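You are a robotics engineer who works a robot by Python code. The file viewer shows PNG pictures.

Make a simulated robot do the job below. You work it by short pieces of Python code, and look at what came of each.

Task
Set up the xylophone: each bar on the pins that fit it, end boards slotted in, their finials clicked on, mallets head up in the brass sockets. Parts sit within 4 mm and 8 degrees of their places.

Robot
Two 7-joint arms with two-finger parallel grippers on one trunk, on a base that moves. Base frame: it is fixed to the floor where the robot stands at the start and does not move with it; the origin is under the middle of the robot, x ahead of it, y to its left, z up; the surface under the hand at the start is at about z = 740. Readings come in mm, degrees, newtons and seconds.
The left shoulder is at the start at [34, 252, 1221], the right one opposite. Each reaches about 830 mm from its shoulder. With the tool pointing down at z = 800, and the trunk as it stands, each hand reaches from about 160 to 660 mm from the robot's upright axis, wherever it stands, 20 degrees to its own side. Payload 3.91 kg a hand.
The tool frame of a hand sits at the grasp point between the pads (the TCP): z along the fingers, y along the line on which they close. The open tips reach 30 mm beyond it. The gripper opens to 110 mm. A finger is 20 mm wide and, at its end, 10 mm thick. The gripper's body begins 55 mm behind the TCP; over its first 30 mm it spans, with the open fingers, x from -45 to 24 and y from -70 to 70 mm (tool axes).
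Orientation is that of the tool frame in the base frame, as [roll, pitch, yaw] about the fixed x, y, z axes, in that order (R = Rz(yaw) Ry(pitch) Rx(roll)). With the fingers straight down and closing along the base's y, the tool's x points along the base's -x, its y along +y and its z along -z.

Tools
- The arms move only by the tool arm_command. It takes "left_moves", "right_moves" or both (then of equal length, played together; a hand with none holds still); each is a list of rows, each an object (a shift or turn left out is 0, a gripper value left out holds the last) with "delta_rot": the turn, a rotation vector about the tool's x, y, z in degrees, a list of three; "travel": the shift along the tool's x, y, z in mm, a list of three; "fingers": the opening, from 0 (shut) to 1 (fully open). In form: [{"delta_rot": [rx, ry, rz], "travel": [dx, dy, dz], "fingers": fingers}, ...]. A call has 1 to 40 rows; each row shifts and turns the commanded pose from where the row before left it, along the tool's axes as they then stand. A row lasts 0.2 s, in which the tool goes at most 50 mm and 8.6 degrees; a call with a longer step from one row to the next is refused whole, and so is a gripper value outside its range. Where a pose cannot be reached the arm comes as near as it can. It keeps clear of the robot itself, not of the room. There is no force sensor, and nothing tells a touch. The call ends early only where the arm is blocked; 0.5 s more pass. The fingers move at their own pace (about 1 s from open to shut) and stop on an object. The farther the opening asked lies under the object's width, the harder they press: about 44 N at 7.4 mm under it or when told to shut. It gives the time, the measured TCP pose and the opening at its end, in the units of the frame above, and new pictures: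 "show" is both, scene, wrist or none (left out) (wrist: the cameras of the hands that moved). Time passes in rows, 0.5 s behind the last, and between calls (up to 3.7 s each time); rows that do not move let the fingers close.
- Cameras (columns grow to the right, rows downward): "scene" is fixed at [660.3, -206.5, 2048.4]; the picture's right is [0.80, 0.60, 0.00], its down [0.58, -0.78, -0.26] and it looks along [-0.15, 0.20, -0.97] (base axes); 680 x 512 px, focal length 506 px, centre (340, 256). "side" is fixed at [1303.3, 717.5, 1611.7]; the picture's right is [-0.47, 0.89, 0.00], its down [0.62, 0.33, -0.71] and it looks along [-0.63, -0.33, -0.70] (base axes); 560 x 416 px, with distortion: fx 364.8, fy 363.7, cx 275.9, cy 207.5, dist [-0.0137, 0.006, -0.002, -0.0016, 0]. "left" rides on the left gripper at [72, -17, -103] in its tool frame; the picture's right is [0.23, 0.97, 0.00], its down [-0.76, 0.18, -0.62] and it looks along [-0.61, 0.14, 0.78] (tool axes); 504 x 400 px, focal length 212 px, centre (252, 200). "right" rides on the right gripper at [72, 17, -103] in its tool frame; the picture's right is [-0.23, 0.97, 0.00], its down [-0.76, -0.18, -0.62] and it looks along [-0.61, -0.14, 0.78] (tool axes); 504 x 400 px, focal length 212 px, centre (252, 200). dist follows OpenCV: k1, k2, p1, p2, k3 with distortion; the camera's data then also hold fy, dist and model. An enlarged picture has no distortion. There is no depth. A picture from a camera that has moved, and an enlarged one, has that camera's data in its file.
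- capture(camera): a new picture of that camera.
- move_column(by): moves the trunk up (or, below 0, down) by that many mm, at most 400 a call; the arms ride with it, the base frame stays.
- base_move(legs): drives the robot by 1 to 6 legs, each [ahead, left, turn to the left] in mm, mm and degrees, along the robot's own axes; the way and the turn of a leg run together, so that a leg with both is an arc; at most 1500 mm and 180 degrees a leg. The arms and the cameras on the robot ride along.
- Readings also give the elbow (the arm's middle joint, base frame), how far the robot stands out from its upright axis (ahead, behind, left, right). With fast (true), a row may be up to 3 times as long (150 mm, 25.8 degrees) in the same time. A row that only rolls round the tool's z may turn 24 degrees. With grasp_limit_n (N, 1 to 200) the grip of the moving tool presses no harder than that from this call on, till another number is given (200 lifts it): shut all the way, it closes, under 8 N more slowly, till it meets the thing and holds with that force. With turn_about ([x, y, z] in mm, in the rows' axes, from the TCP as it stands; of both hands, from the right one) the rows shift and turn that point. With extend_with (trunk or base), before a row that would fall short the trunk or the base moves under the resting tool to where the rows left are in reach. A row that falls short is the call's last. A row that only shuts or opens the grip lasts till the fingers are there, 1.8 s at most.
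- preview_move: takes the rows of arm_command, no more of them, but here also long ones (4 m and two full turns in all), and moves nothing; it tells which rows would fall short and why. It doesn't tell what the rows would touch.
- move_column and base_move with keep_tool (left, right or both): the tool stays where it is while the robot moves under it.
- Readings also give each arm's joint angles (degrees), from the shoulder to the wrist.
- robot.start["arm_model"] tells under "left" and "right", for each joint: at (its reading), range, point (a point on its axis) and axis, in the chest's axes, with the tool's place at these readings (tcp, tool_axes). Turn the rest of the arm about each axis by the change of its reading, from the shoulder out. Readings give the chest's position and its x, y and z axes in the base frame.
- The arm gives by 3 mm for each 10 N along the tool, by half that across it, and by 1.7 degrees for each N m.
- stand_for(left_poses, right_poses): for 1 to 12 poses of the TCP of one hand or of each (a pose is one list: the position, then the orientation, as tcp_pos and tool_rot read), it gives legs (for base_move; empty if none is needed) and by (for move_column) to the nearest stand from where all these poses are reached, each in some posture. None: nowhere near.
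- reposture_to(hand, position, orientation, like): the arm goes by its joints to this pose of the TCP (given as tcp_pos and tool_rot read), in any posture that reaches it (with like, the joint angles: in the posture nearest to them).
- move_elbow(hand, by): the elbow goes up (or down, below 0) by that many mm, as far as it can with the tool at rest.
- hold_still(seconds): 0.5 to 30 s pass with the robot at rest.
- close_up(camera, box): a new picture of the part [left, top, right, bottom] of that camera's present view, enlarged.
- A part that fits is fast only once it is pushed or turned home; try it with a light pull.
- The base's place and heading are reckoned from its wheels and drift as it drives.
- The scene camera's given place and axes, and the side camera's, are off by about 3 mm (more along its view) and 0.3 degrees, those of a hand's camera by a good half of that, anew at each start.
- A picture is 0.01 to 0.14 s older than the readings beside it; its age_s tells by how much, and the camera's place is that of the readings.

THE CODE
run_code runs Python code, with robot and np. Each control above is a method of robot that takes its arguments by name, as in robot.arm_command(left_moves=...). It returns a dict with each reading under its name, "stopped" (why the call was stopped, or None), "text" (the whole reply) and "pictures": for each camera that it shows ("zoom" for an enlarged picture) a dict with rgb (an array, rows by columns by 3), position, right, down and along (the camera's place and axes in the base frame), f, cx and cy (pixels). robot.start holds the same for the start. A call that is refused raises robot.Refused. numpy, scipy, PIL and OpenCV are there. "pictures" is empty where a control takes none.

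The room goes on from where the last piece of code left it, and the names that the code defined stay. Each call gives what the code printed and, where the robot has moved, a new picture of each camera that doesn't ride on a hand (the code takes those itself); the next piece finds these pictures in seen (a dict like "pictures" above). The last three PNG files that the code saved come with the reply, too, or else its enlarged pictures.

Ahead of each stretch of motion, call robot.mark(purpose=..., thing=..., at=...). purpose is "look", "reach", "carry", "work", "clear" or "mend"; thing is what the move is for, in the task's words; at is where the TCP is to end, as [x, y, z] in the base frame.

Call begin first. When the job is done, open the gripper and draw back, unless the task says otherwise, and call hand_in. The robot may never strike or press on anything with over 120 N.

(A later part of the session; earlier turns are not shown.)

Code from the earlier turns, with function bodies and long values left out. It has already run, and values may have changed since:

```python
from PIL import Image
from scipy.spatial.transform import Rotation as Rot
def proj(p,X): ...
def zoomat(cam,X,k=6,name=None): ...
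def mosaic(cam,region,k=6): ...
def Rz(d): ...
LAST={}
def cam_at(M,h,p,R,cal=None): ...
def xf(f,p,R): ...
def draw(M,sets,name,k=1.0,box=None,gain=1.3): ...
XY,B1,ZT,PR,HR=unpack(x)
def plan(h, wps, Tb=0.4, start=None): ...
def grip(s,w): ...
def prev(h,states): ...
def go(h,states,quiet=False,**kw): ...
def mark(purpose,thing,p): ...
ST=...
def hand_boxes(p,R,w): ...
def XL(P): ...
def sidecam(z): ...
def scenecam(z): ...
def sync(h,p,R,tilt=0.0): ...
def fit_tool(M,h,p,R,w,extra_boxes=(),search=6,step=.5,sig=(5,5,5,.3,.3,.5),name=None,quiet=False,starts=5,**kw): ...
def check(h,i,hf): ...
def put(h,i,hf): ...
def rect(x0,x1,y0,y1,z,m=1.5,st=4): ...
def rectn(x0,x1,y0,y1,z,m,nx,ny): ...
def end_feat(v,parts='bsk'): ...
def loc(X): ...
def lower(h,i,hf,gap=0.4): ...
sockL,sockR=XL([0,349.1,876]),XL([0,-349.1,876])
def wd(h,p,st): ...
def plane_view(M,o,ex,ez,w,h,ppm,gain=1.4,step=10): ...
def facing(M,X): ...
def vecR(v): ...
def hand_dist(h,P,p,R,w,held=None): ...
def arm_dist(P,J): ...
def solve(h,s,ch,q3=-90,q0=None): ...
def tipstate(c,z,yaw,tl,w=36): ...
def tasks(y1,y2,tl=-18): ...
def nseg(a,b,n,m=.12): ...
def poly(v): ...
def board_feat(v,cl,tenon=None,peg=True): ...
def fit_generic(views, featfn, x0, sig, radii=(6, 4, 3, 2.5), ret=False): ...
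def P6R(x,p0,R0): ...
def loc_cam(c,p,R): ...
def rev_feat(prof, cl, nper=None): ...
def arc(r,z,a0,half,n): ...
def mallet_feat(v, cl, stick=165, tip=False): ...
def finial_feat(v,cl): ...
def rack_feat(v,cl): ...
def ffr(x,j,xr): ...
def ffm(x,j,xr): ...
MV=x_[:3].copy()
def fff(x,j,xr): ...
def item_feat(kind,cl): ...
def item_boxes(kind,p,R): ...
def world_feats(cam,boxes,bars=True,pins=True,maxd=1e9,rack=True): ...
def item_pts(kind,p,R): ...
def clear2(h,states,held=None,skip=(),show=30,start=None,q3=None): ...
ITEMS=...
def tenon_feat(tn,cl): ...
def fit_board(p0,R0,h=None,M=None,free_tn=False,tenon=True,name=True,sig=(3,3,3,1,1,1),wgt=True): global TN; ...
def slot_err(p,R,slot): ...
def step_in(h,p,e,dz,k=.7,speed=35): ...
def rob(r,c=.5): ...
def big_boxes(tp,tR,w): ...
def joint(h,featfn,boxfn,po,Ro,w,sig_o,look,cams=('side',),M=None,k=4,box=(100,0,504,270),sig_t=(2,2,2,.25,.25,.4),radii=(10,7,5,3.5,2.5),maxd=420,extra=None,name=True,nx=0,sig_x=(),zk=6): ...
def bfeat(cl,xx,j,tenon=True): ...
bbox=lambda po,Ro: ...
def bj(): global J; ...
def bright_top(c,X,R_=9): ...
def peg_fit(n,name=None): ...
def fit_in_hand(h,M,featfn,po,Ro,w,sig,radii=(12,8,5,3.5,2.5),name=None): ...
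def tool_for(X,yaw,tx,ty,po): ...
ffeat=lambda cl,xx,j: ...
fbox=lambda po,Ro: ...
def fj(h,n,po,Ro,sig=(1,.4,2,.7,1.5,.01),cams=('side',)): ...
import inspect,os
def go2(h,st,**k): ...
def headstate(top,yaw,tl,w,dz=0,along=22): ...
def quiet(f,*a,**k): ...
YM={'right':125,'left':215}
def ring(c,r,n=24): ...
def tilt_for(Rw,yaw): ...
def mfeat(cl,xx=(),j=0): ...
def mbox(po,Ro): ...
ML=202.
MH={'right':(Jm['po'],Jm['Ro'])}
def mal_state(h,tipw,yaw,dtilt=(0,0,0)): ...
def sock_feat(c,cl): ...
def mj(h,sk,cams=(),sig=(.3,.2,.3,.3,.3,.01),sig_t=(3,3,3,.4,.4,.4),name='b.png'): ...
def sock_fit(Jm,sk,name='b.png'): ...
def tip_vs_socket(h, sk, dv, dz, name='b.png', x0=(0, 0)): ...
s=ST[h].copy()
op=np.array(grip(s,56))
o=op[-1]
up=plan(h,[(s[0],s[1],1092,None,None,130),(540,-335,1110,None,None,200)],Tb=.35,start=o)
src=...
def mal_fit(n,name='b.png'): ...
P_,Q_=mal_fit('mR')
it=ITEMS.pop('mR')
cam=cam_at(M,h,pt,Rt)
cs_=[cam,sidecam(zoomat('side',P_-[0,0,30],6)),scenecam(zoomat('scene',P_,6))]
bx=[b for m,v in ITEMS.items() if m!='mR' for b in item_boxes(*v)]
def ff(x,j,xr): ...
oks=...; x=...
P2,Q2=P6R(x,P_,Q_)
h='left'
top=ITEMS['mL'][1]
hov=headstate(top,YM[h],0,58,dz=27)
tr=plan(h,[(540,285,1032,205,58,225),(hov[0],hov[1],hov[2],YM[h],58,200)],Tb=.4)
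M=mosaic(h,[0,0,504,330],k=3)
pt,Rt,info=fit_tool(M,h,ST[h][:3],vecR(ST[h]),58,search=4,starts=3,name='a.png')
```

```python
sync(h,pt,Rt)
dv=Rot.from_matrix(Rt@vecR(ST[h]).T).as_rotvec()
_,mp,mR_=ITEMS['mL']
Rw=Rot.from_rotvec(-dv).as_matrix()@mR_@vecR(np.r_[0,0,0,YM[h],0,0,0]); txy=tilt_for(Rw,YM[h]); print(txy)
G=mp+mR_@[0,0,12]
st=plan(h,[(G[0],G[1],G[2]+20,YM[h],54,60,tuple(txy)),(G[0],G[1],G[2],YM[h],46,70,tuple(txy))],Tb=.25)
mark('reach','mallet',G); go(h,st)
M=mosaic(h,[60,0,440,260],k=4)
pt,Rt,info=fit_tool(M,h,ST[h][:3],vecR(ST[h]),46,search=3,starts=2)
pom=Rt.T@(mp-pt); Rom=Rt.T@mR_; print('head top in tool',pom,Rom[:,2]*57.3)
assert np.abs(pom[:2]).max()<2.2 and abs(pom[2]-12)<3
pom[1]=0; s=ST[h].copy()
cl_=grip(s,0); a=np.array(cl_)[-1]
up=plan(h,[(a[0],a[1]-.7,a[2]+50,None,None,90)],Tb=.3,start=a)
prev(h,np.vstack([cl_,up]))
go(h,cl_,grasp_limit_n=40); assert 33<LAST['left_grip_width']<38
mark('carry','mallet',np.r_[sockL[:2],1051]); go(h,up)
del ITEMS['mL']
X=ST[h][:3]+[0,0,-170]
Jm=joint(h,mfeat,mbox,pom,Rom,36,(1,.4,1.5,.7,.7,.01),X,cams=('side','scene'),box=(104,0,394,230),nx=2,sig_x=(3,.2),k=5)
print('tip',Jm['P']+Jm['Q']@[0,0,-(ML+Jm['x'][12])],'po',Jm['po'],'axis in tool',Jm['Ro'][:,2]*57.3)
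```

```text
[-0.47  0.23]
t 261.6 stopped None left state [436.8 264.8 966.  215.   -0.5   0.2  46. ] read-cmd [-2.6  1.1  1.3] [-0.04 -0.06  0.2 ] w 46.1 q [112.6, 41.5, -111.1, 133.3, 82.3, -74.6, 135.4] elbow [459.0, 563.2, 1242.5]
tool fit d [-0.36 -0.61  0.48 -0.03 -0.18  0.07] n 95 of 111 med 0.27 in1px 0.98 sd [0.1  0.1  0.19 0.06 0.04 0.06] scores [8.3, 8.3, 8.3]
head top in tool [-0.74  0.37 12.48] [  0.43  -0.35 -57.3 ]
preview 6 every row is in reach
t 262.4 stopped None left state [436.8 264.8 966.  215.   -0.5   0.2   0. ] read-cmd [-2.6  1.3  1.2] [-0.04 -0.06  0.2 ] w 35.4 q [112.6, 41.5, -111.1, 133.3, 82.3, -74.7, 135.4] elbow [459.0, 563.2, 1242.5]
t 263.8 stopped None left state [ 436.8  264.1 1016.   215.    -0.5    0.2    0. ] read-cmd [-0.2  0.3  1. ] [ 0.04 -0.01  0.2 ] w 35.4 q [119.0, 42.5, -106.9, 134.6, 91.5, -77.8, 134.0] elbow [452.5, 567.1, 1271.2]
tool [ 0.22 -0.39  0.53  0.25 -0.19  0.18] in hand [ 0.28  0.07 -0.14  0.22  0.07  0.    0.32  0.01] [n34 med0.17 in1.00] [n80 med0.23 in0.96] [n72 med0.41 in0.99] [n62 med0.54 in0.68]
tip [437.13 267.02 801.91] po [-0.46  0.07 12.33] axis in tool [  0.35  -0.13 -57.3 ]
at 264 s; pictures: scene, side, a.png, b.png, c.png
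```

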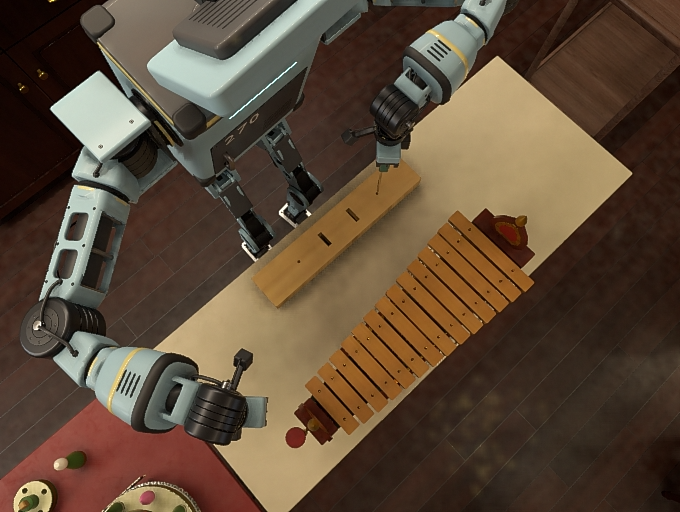

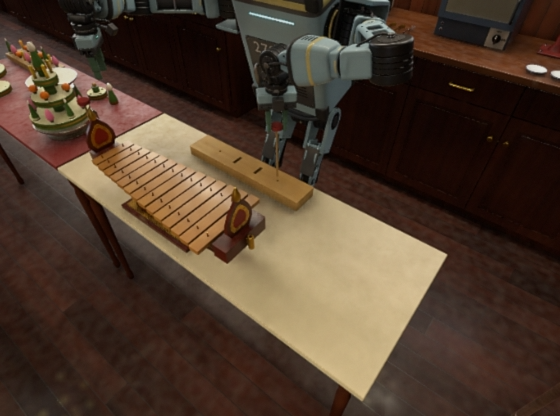

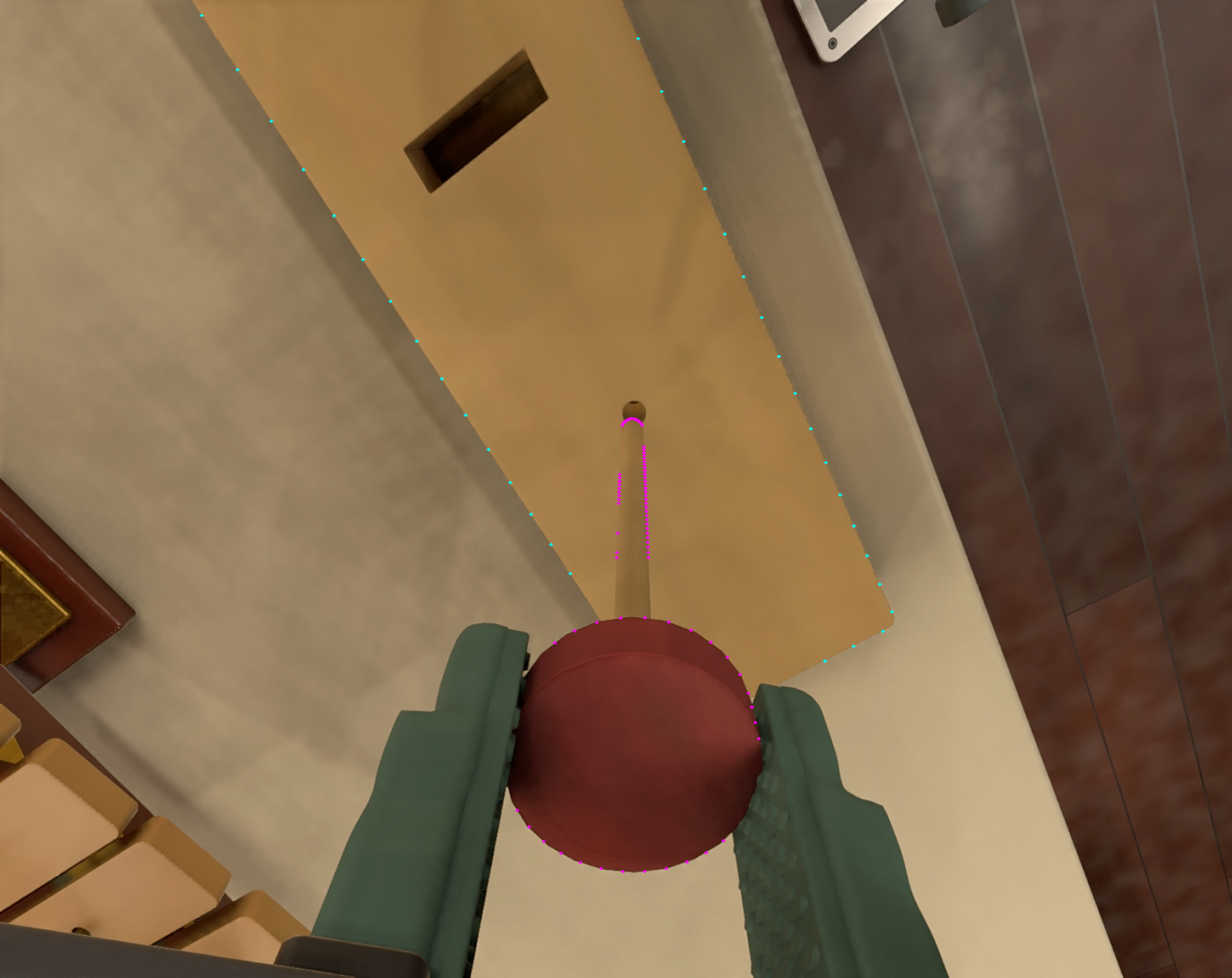

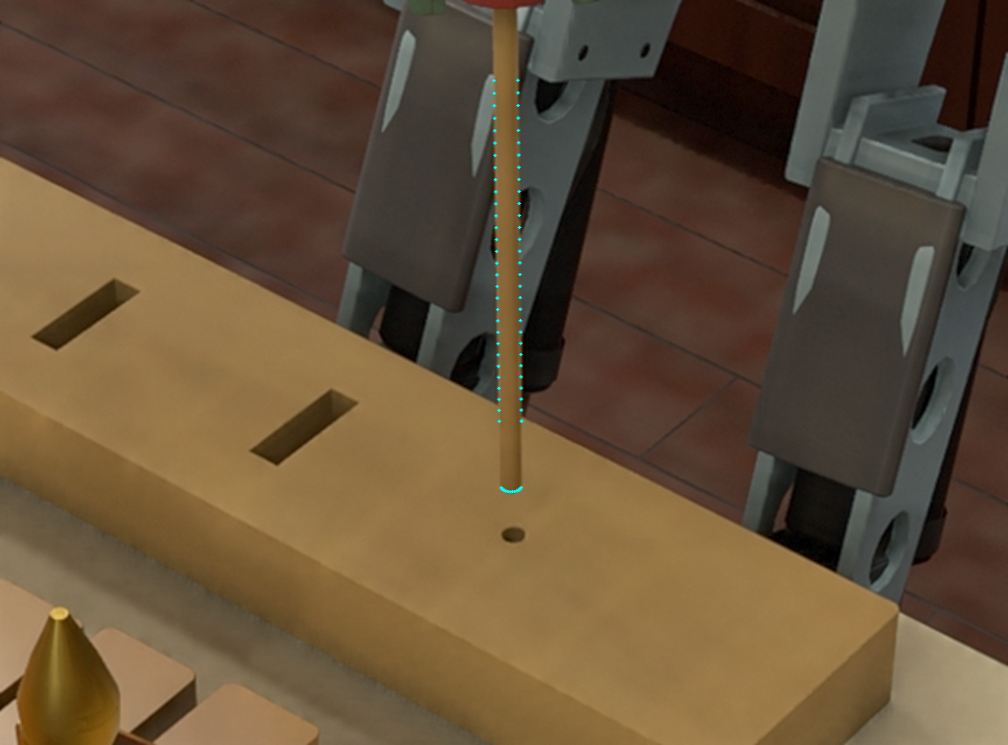

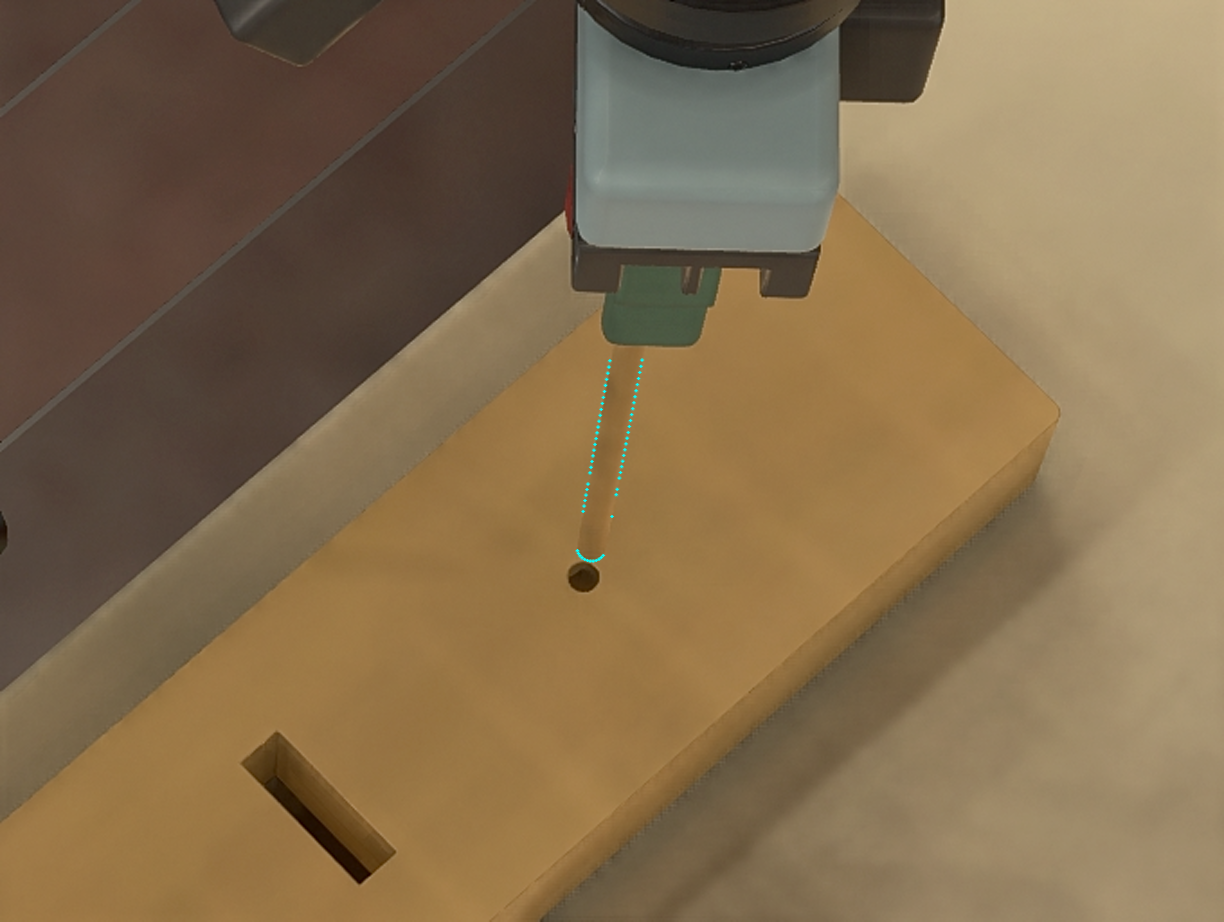

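```python
MH['left']=(Jm['po'],Jm['Ro'])
tipw=Jm['P']+Jm['Q']@[0,0,-202.3]
z=sidecam(zoomat('side',tipw,6)); u,v=proj(z,tipw); draw(z,[(proj(z,[tipw]),(0,255,255))],'b.png',14,[u-25,v-30,u+25,v+35])
T=mal_state(h,np.r_[sockL[:2],876+8]+[-1.3,1.0,-1.0],YM[h],(.12,-.1,0)); print(T)
A_=XL([-125,356,0])
st=plan(h,[(490,300,1060,None,None,200,tuple(T[4:6])),(A_[0],A_[1],T[2]+14,None,None,225),(T[0]-4,T[1]+1,T[2]+8,None,None,170),(T[0],T[1],T[2],None,None,40)],Tb=.45)
held=(*MH[h],np.array([-5,-5,-205]),np.array([5,5,0]),36)
clear2(h,st,held=held,show=60); prev(h,st); print(st[:,:3].round(0).tolist())
```

```text
[ 771.02  363.11 1097.33  215.      0.17    0.5     0.  ]
clear(14 rows, joint margin 10@0): body/held 4@14; rack/held 18@0; f2/held 23@14; bL/held 29@14; f2/fing 41@14; bars/held 54@6.5
preview 14 every row is in reach
[[442.0, 268.0, 1021.0], [459.0, 279.0, 1035.0], [486.0, 297.0, 1053.0], [517.0, 315.0, 1068.0], [552.0, 335.0, 1080.0], [586.0, 354.0, 1091.0], [621.0, 374.0, 1102.0], [654.0, 384.0, 1108.0], [686.0, 383.0, 1110.0], [716.0, 376.0, 1108.0], [746.0, 369.0, 1106.0], [764.0, 365.0, 1102.0], [770.0, 363.0, 1099.0], [771.0, 363.0, 1097.0]]
at 264 s; pictures: scene, side, b.png
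```

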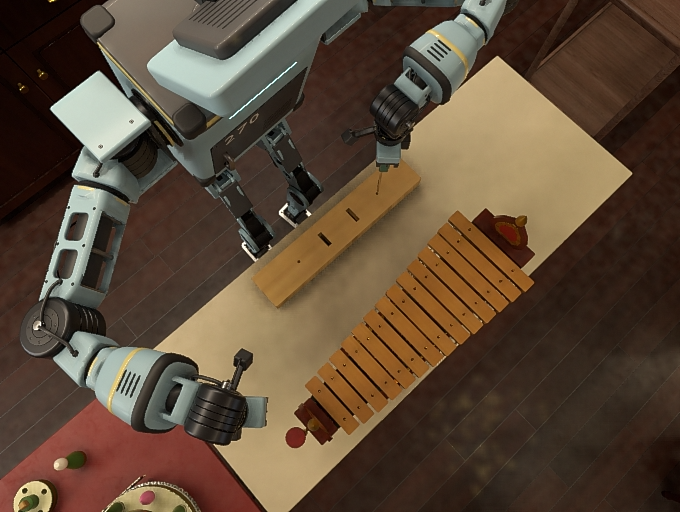

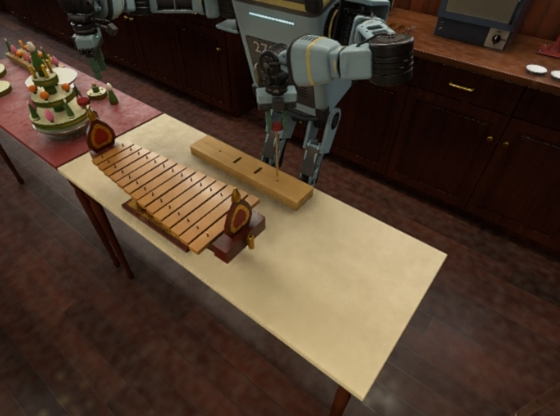

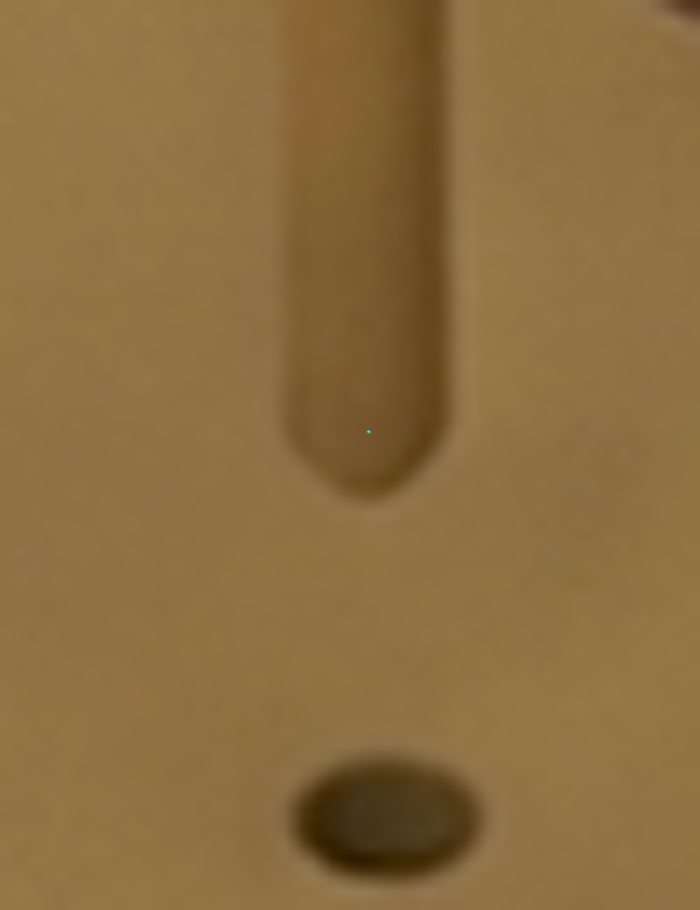

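```python
T[2]+=2
st=plan(h,[(490,300,1060,None,None,200,tuple(T[4:6])),(A_[0],A_[1],T[2]+14,None,None,225),(T[0]-4,T[1]+1,T[2]+8,None,None,170),(T[0],T[1],T[2],None,None,40)],Tb=.45)
mark('carry','mallet',np.r_[sockL[:2],1053]); go(h,st)
Jm=mj(h,sockL,cams=('side','scene'),sig=(.2,.1,.3,.1,.1,.01),name='c.png')
dvL=Jm['x'][3:6]; e=tip_vs_socket(h,sockL,dvL,Jm['x'][2],name='c.png')
```

```text
t 266.9 stopped None left state [ 771.   363.1 1099.3  215.     0.2    0.5    0. ] read-cmd [-4.4  0.   1.7] [ 0.23 -0.21  0.1 ] w 35.4 q [117.3, 28.1, -101.9, 49.8, 102.0, -91.4, 64.1] elbow [485.8, 488.2, 1274.6]
tool [-1.83  0.09  2.14  0.35 -0.18  0.17] in hand [-0.01  0.01 -0.08 -0.02 -0.   -0.  ] [n157 med0.47 in0.80] [n98 med0.21 in0.94] [n72 med0.27 in0.92] [n37 med0.35 in1.00]
tip minus socket top [-3.21  1.39 11.22] lean [-0.03 -0.25]
tip minus socket [-2.86  1.58 11.14]
at 267 s; pictures: scene, side, a.png, b.png, c.png
```

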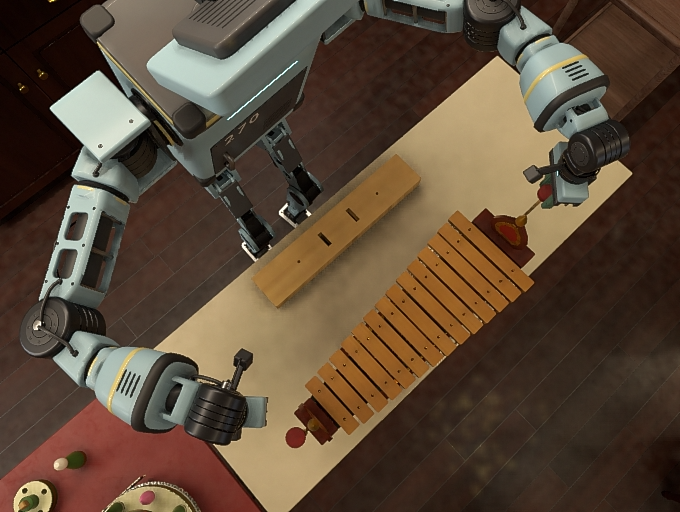

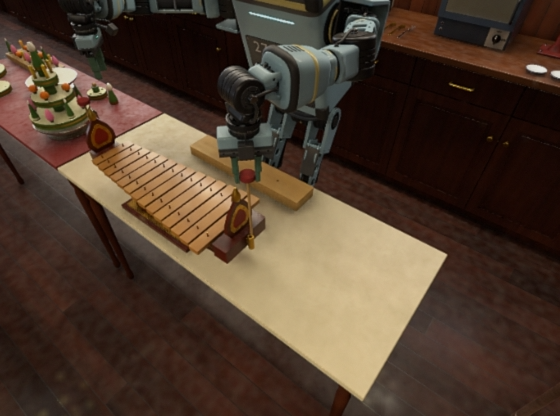

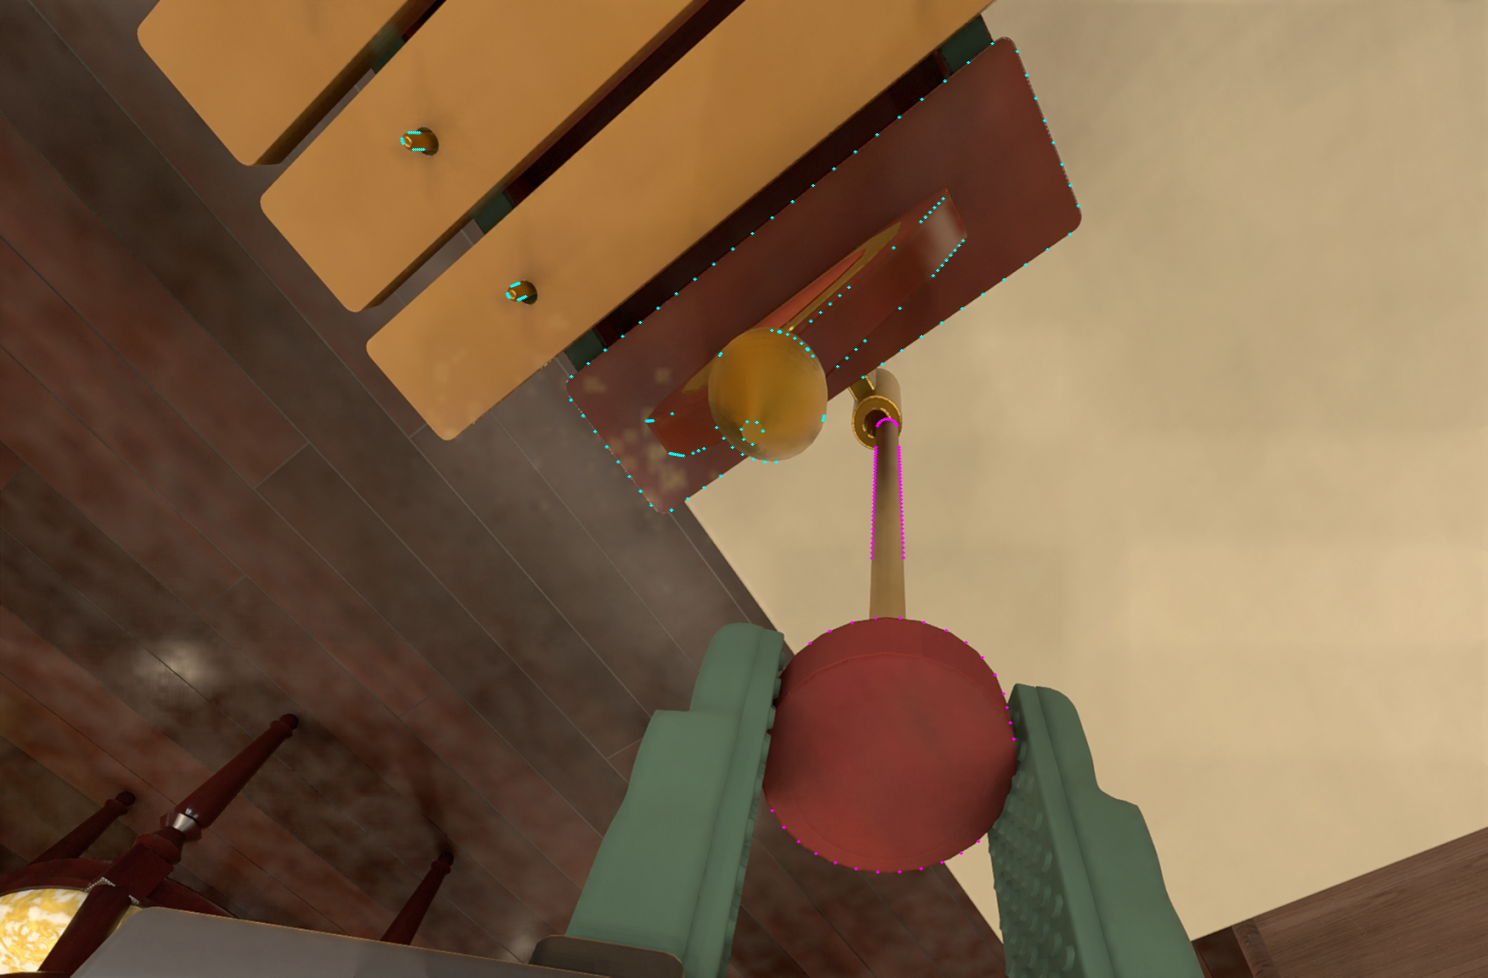

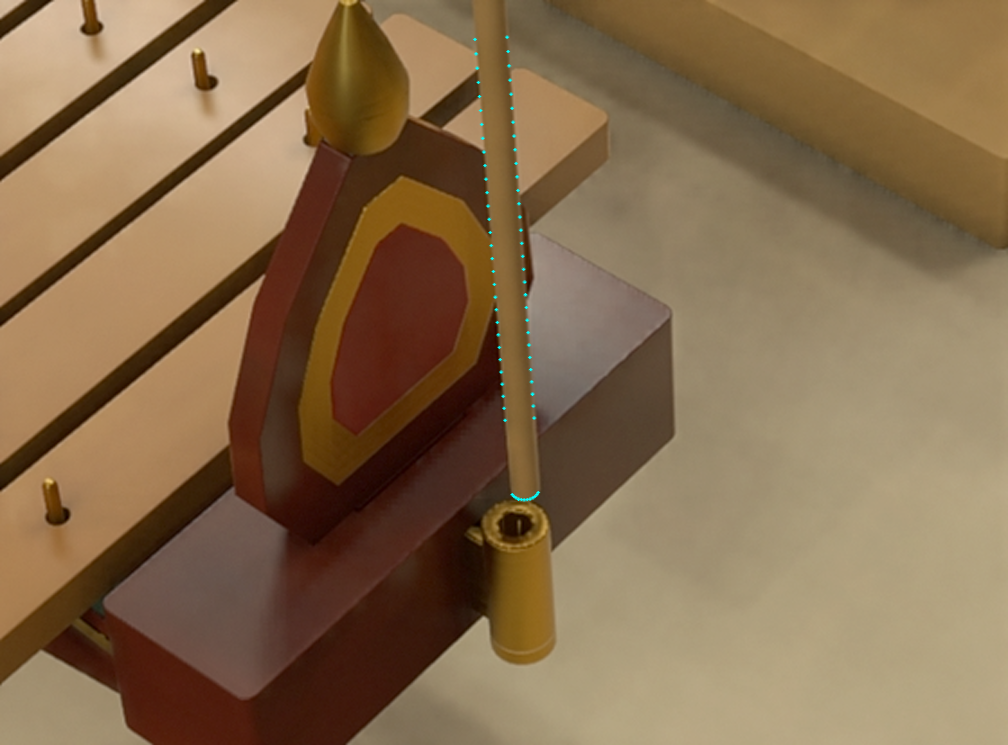

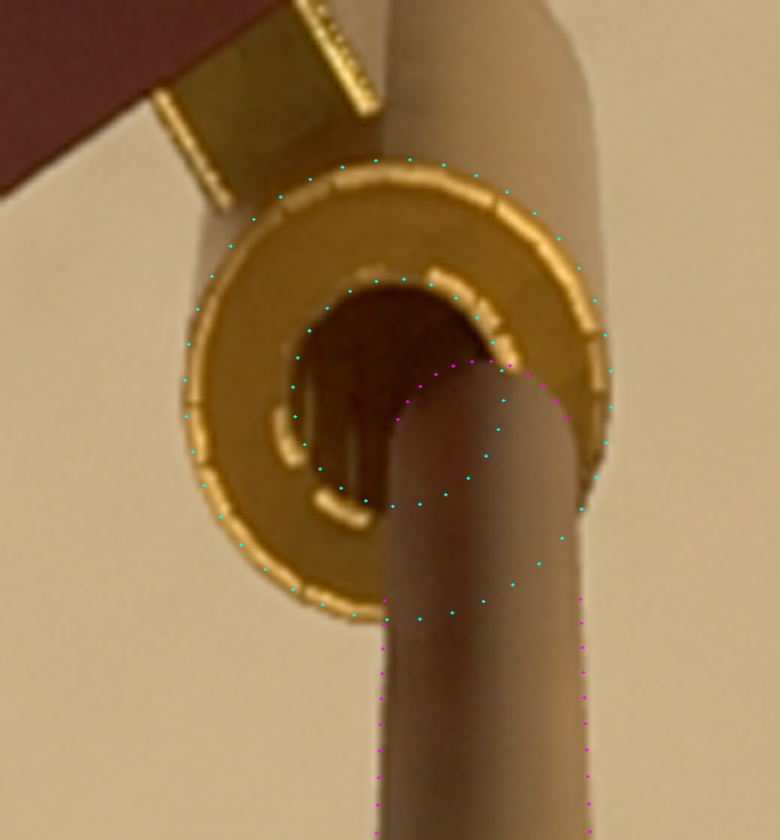

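```python
s=ST[h].copy(); e=np.array([-2.95,1.5,11.2]); c=-.9*(Rz(XY[2])@np.r_[e[:2],0])
st=plan(h,[(s[0]+c[0],s[1]+c[1],s[2]-4,None,None,25),(None,None,s[2]-17.5,None,None,25)],Tb=.2); print(st.round(1))
go(h,st)
Jm=mj(h,sockL,cams=('side','scene'),sig=(.2,.1,.3,.1,.1,.01),name='c.png'); print('head minus axis',(Rz(-XY[2])@(Jm['P']-np.r_[sockL[:2],0])).round(2))
```

```text
[[ 772.1  362.3 1097.5  215.     0.2    0.5    0. ]
 [ 773.4  361.3 1093.4  215.     0.2    0.5    0. ]
 [ 773.4  361.3 1088.8  215.     0.2    0.5    0. ]
 [ 773.4  361.3 1084.1  215.     0.2    0.5    0. ]
 [ 773.4  361.3 1081.8  215.     0.2    0.5    0. ]]
t 268.2 stopped None left state [ 773.4  361.3 1081.8  215.     0.2    0.5    0. ] read-cmd [-3.2  1.8  1.9] [-0.02 -0.02  0.2 ] w 35.4 q [115.5, 27.7, -101.6, 48.5, 101.5, -90.2, 63.4] elbow [486.1, 482.9, 1268.1]
tool [-1.26  1.01  2.69  0.25 -0.21  0.18] in hand [ 0.05  0.01 -0.21 -0.01  0.02 -0.  ] [n151 med0.53 in0.69] [n98 med0.26 in0.91] [n77 med0.38 in0.71] [n25 med0.27 in1.00]
tip minus socket top [-0.03  0.59 -5.6 ] lean [-0.07 -0.13]
head minus axis [  -0.27    0.12 1072.4 ]
at 268 s; pictures: scene, side, a.png, b.png, c.png
```

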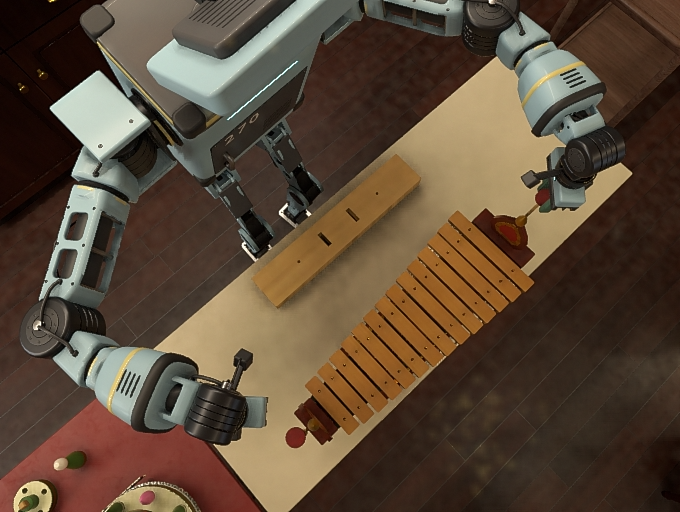

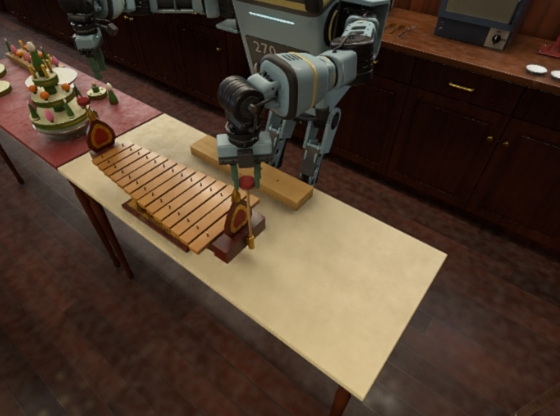

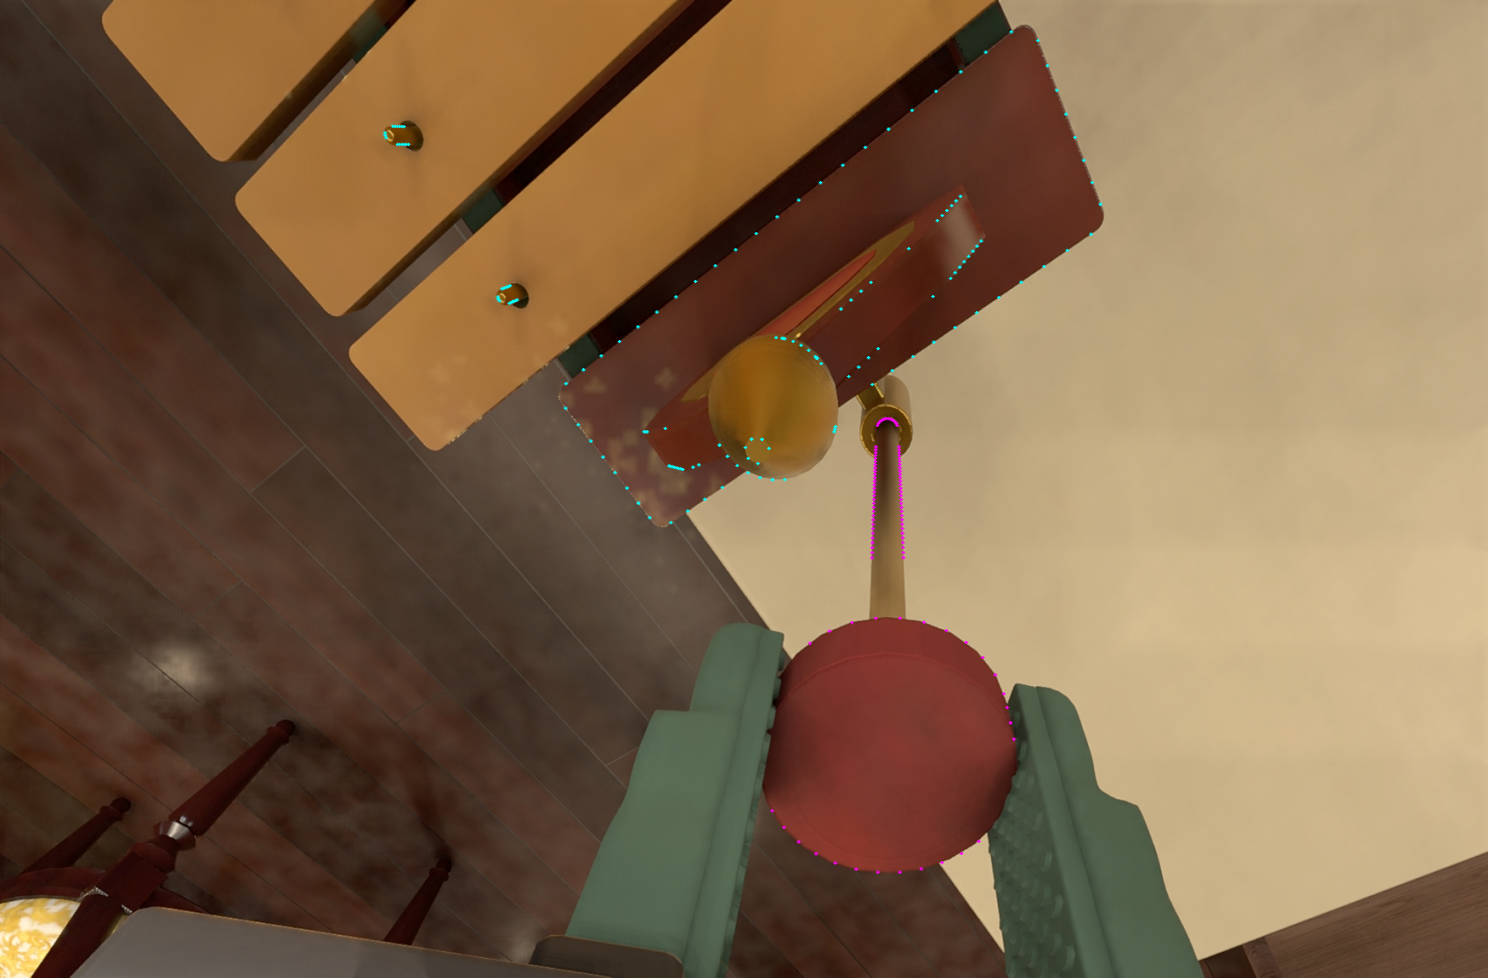

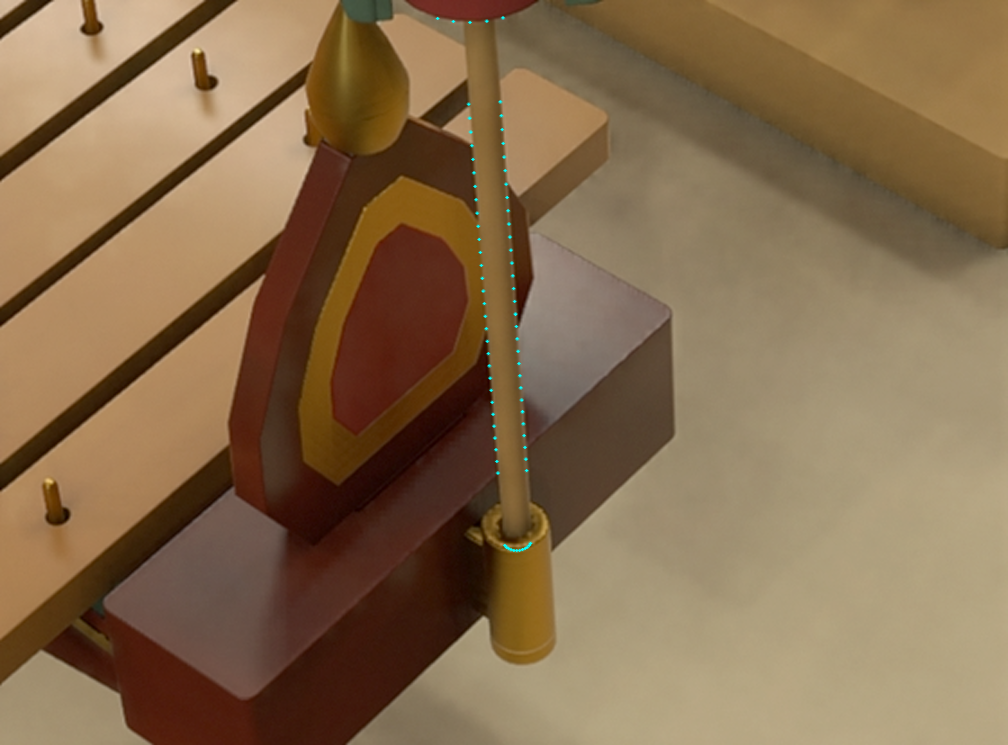

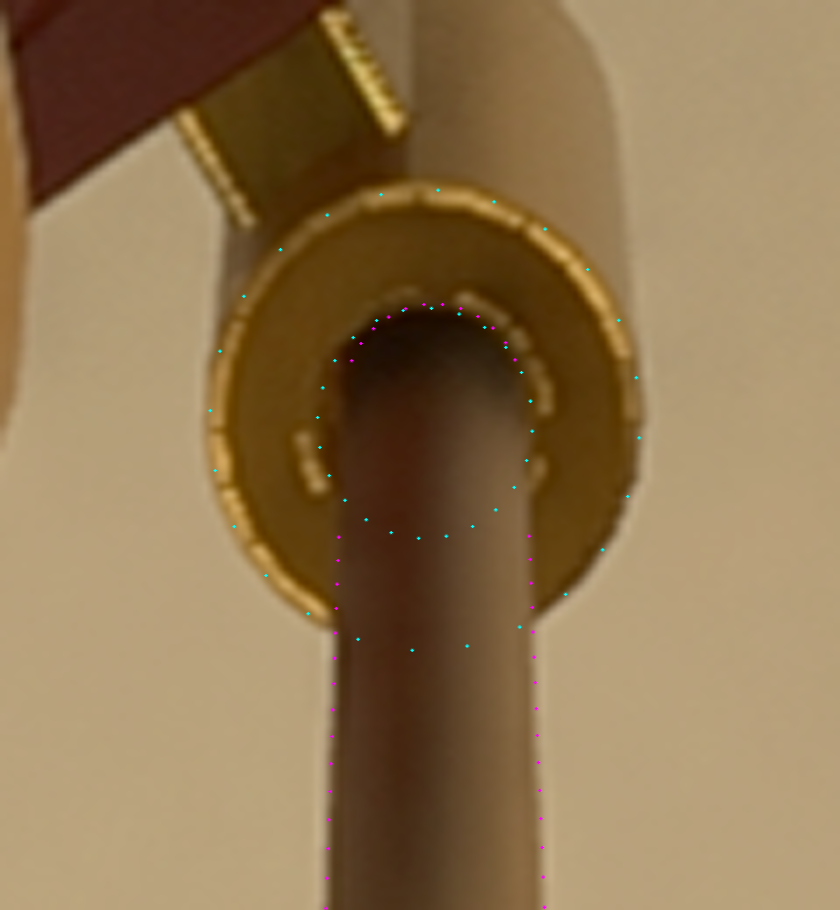

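```python
s=ST[h].copy(); c=Rz(XY[2])@np.r_[1.9,1.5,0]
st=plan(h,[(s[0]+c[0],s[1]+c[1],s[2]-22,None,None,40),(None,None,s[2]-32.6,None,None,25)],Tb=.3)
o=st[-1].copy(); o[6]=56; clear2(h,np.vstack([st,o]),show=30)
go(h,st)
Jm=joint(h,mfeat,mbox,*MH[h],36,(.3,.1,.6,.4,.4,.01),[np.r_[sockL[:2],930],np.r_[sockL[:2],1000]],cams=('side','scene'),box=(44,0,394,230),k=5,sig_t=(3,3,4,.5,.5,.4),maxd=470)
d=Rz(-XY[2])@(Jm['P']-np.r_[sockL[:2],0]); ax=Rz(-XY[2])@Jm['Q'][:,2]
print('head',d.round(2),'lean',(ax*57.3)[:2].round(2),'at mouth',(d-ax*165)[:2].round(2),'at tip',(d-ax*203)[:2].round(2))
```

```text
clear(8 rows, joint margin 25@0): f2/fing 14@7.5; bL/fing 26@7.5
t 269.8 stopped None left state [ 775.5  362.5 1049.2  215.     0.2    0.5    0. ] read-cmd [-4.4  0.2  4.3] [0.06 0.04 0.2 ] w 35.4 q [112.3, 27.5, -101.3, 48.1, 100.3, -87.7, 63.2] elbow [490.4, 485.9, 1248.1]
tool [-1.79  0.02  4.26  0.31 -0.07  0.16] in hand [ 0.2   0.02 -0.31 -0.11 -0.47  0.  ] [n129 med0.36 in0.79] [n98 med0.45 in0.80] [n70 med0.43 in0.94] [n76 med0.40 in0.95] [n8 med0.30 in0.88] [n8 med0.38 in0.88]
head [   1.14    0.47 1041.47] lean [-0.2  -0.59] at mouth [1.7  2.17] at tip [1.83 2.57]
at 270 s; pictures: scene, side, a.png, b.png, c.png
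```

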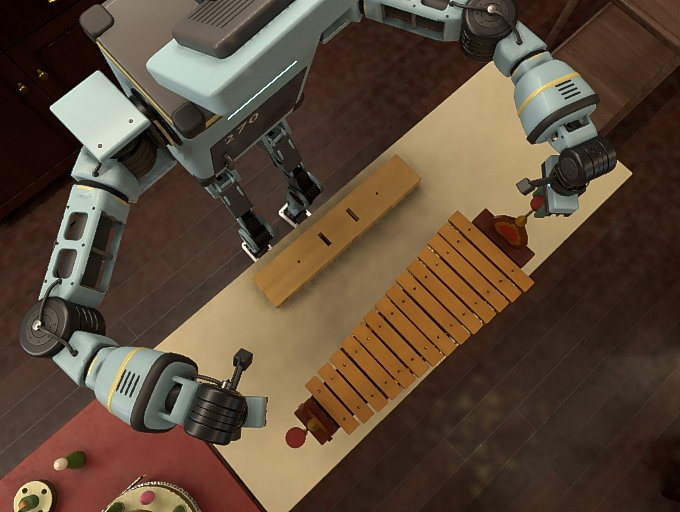

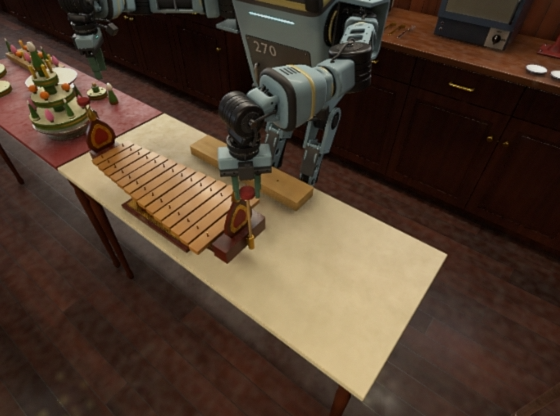

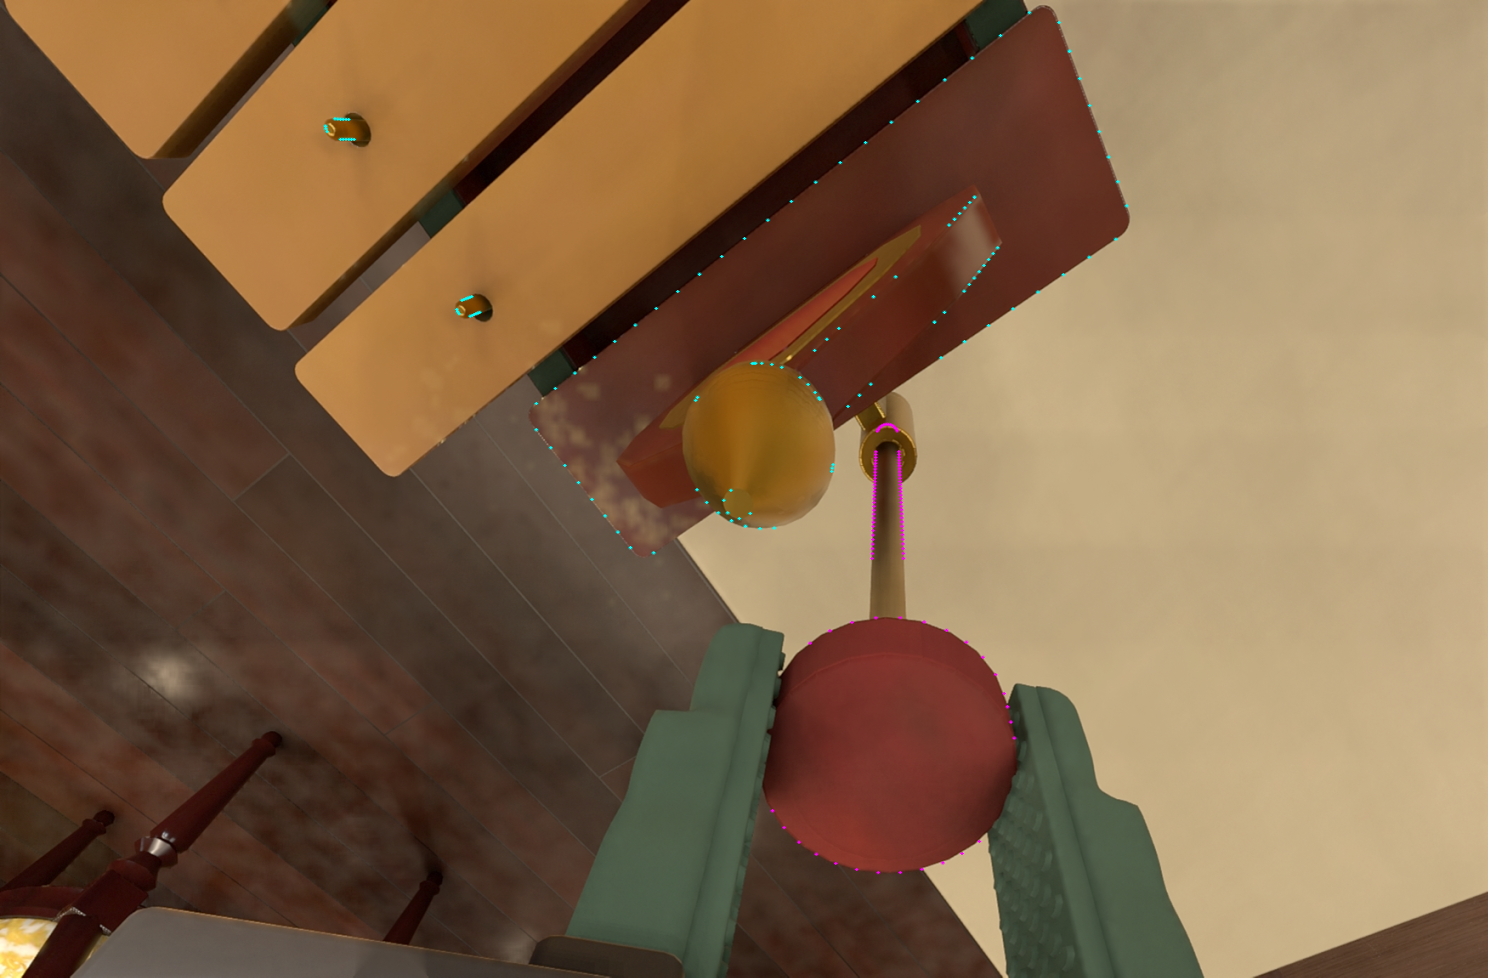

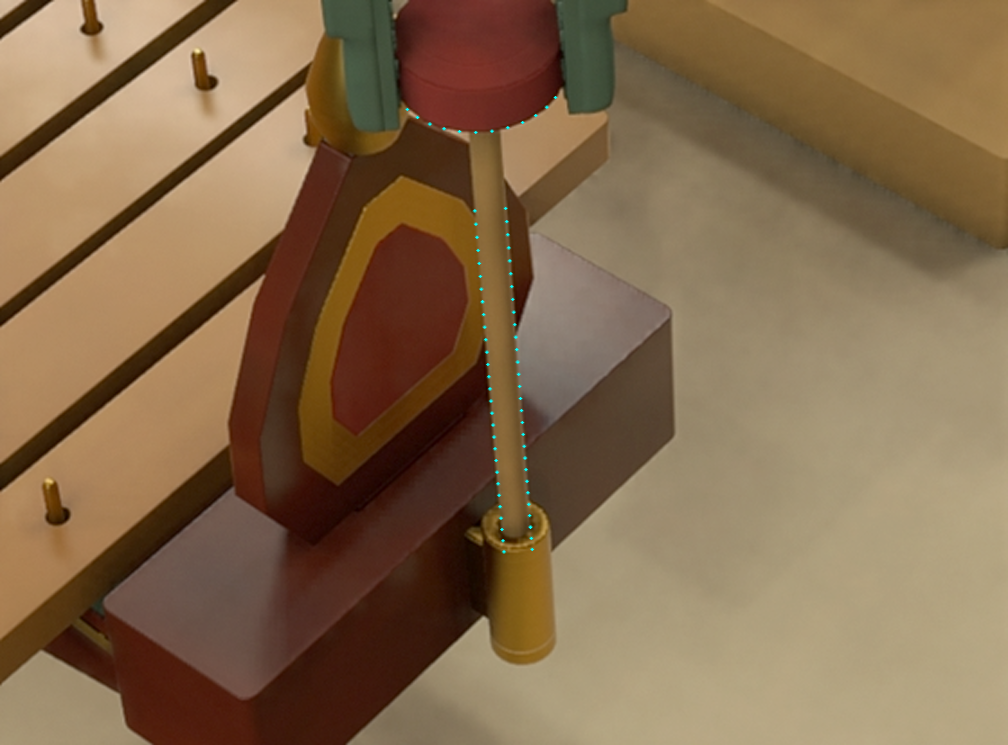

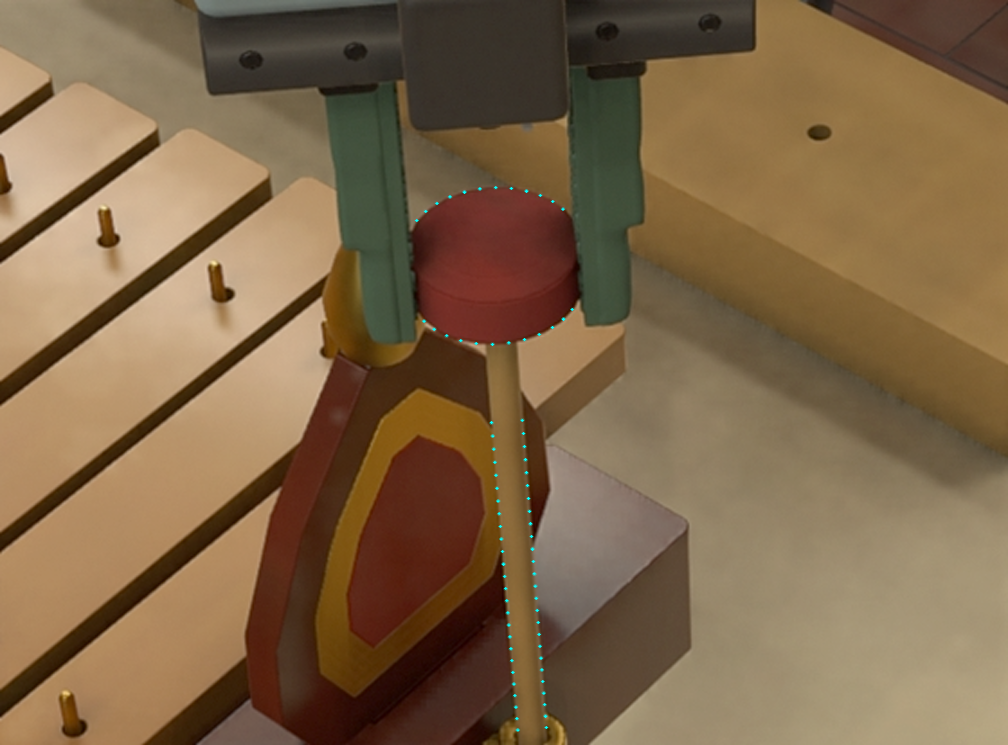

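```python
def mfeat2(cl,xx=(),j=0): return mallet_feat(MV,cl,stick=158)
def mseat(h,sk,cams=('side','scene')):
    Jm=joint(h,mfeat2,mbox,*MH[h],36,(.3,.1,.6,.4,.4,.01),[np.r_[sk[:2],1000]],cams=cams,box=(44,0,394,230) if h=='left' else (110,0,460,230),k=5,sig_t=(3,3,4,.5,.5,.4),maxd=470,name=False)
    d=Rz(-XY[2])@(Jm['P']-np.r_[sk[:2],0]); ax=Rz(-XY[2])@Jm['Q'][:,2]
    print('head',d.round(2),'lean',(ax*57.3)[:2].round(2),'at mouth',(d-ax*165)[:2].round(2),'at tip',(d-ax*203)[:2].round(2)); return Jm
Jm=mseat(h,sockL)
s=ST[h].copy(); c=Rz(XY[2])@np.r_[1.1,1.4,0]
a=s.copy(); a[:3]+=c+[0,0,1.2]
mark('carry','mallet',a[:3]+[0,0,3]); go(h,np.array([a]))
Jm=mseat(h,sockL)
```

```text
tool [-1.81  0.02  4.33  0.31 -0.07  0.17] in hand [ 0.09  0.01 -0.23 -0.06 -0.13 -0.  ] [n129 med0.38 in0.78] [n70 med0.22 in0.89] [n68 med0.31 in0.93] [n8 med0.52 in0.88]
head [   1.2     0.53 1041.46] lean [ 0.01 -0.32] at mouth [1.17 1.45] at tip [1.17 1.66]
t 270.3 stopped None left state [ 776.9  363.7 1050.4  215.     0.2    0.5    0. ] read-cmd [-3.   0.5  1.6] [-0.17  0.36  0.2 ] w 35.4 q [112.2, 27.3, -101.1, 47.1, 100.4, -88.0, 62.5] elbow [486.7, 485.3, 1249.8]
tool [-1.85 -0.11  3.03  0.12  0.19  0.14] in hand [ 0.11  0.   -0.3  -0.03  0.09 -0.  ] [n135 med0.34 in0.79] [n70 med0.21 in0.89] [n68 med0.31 in0.93] [n10 med0.42 in0.80]
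head [   2.22    1.73 1041.43] lean [0.37 0.09] at mouth [1.16 1.47] at tip [0.92 1.41]
at 270 s; pictures: scene, side, 1892_zoom.png, 1894_zoom.png, 1896_zoom.png
```

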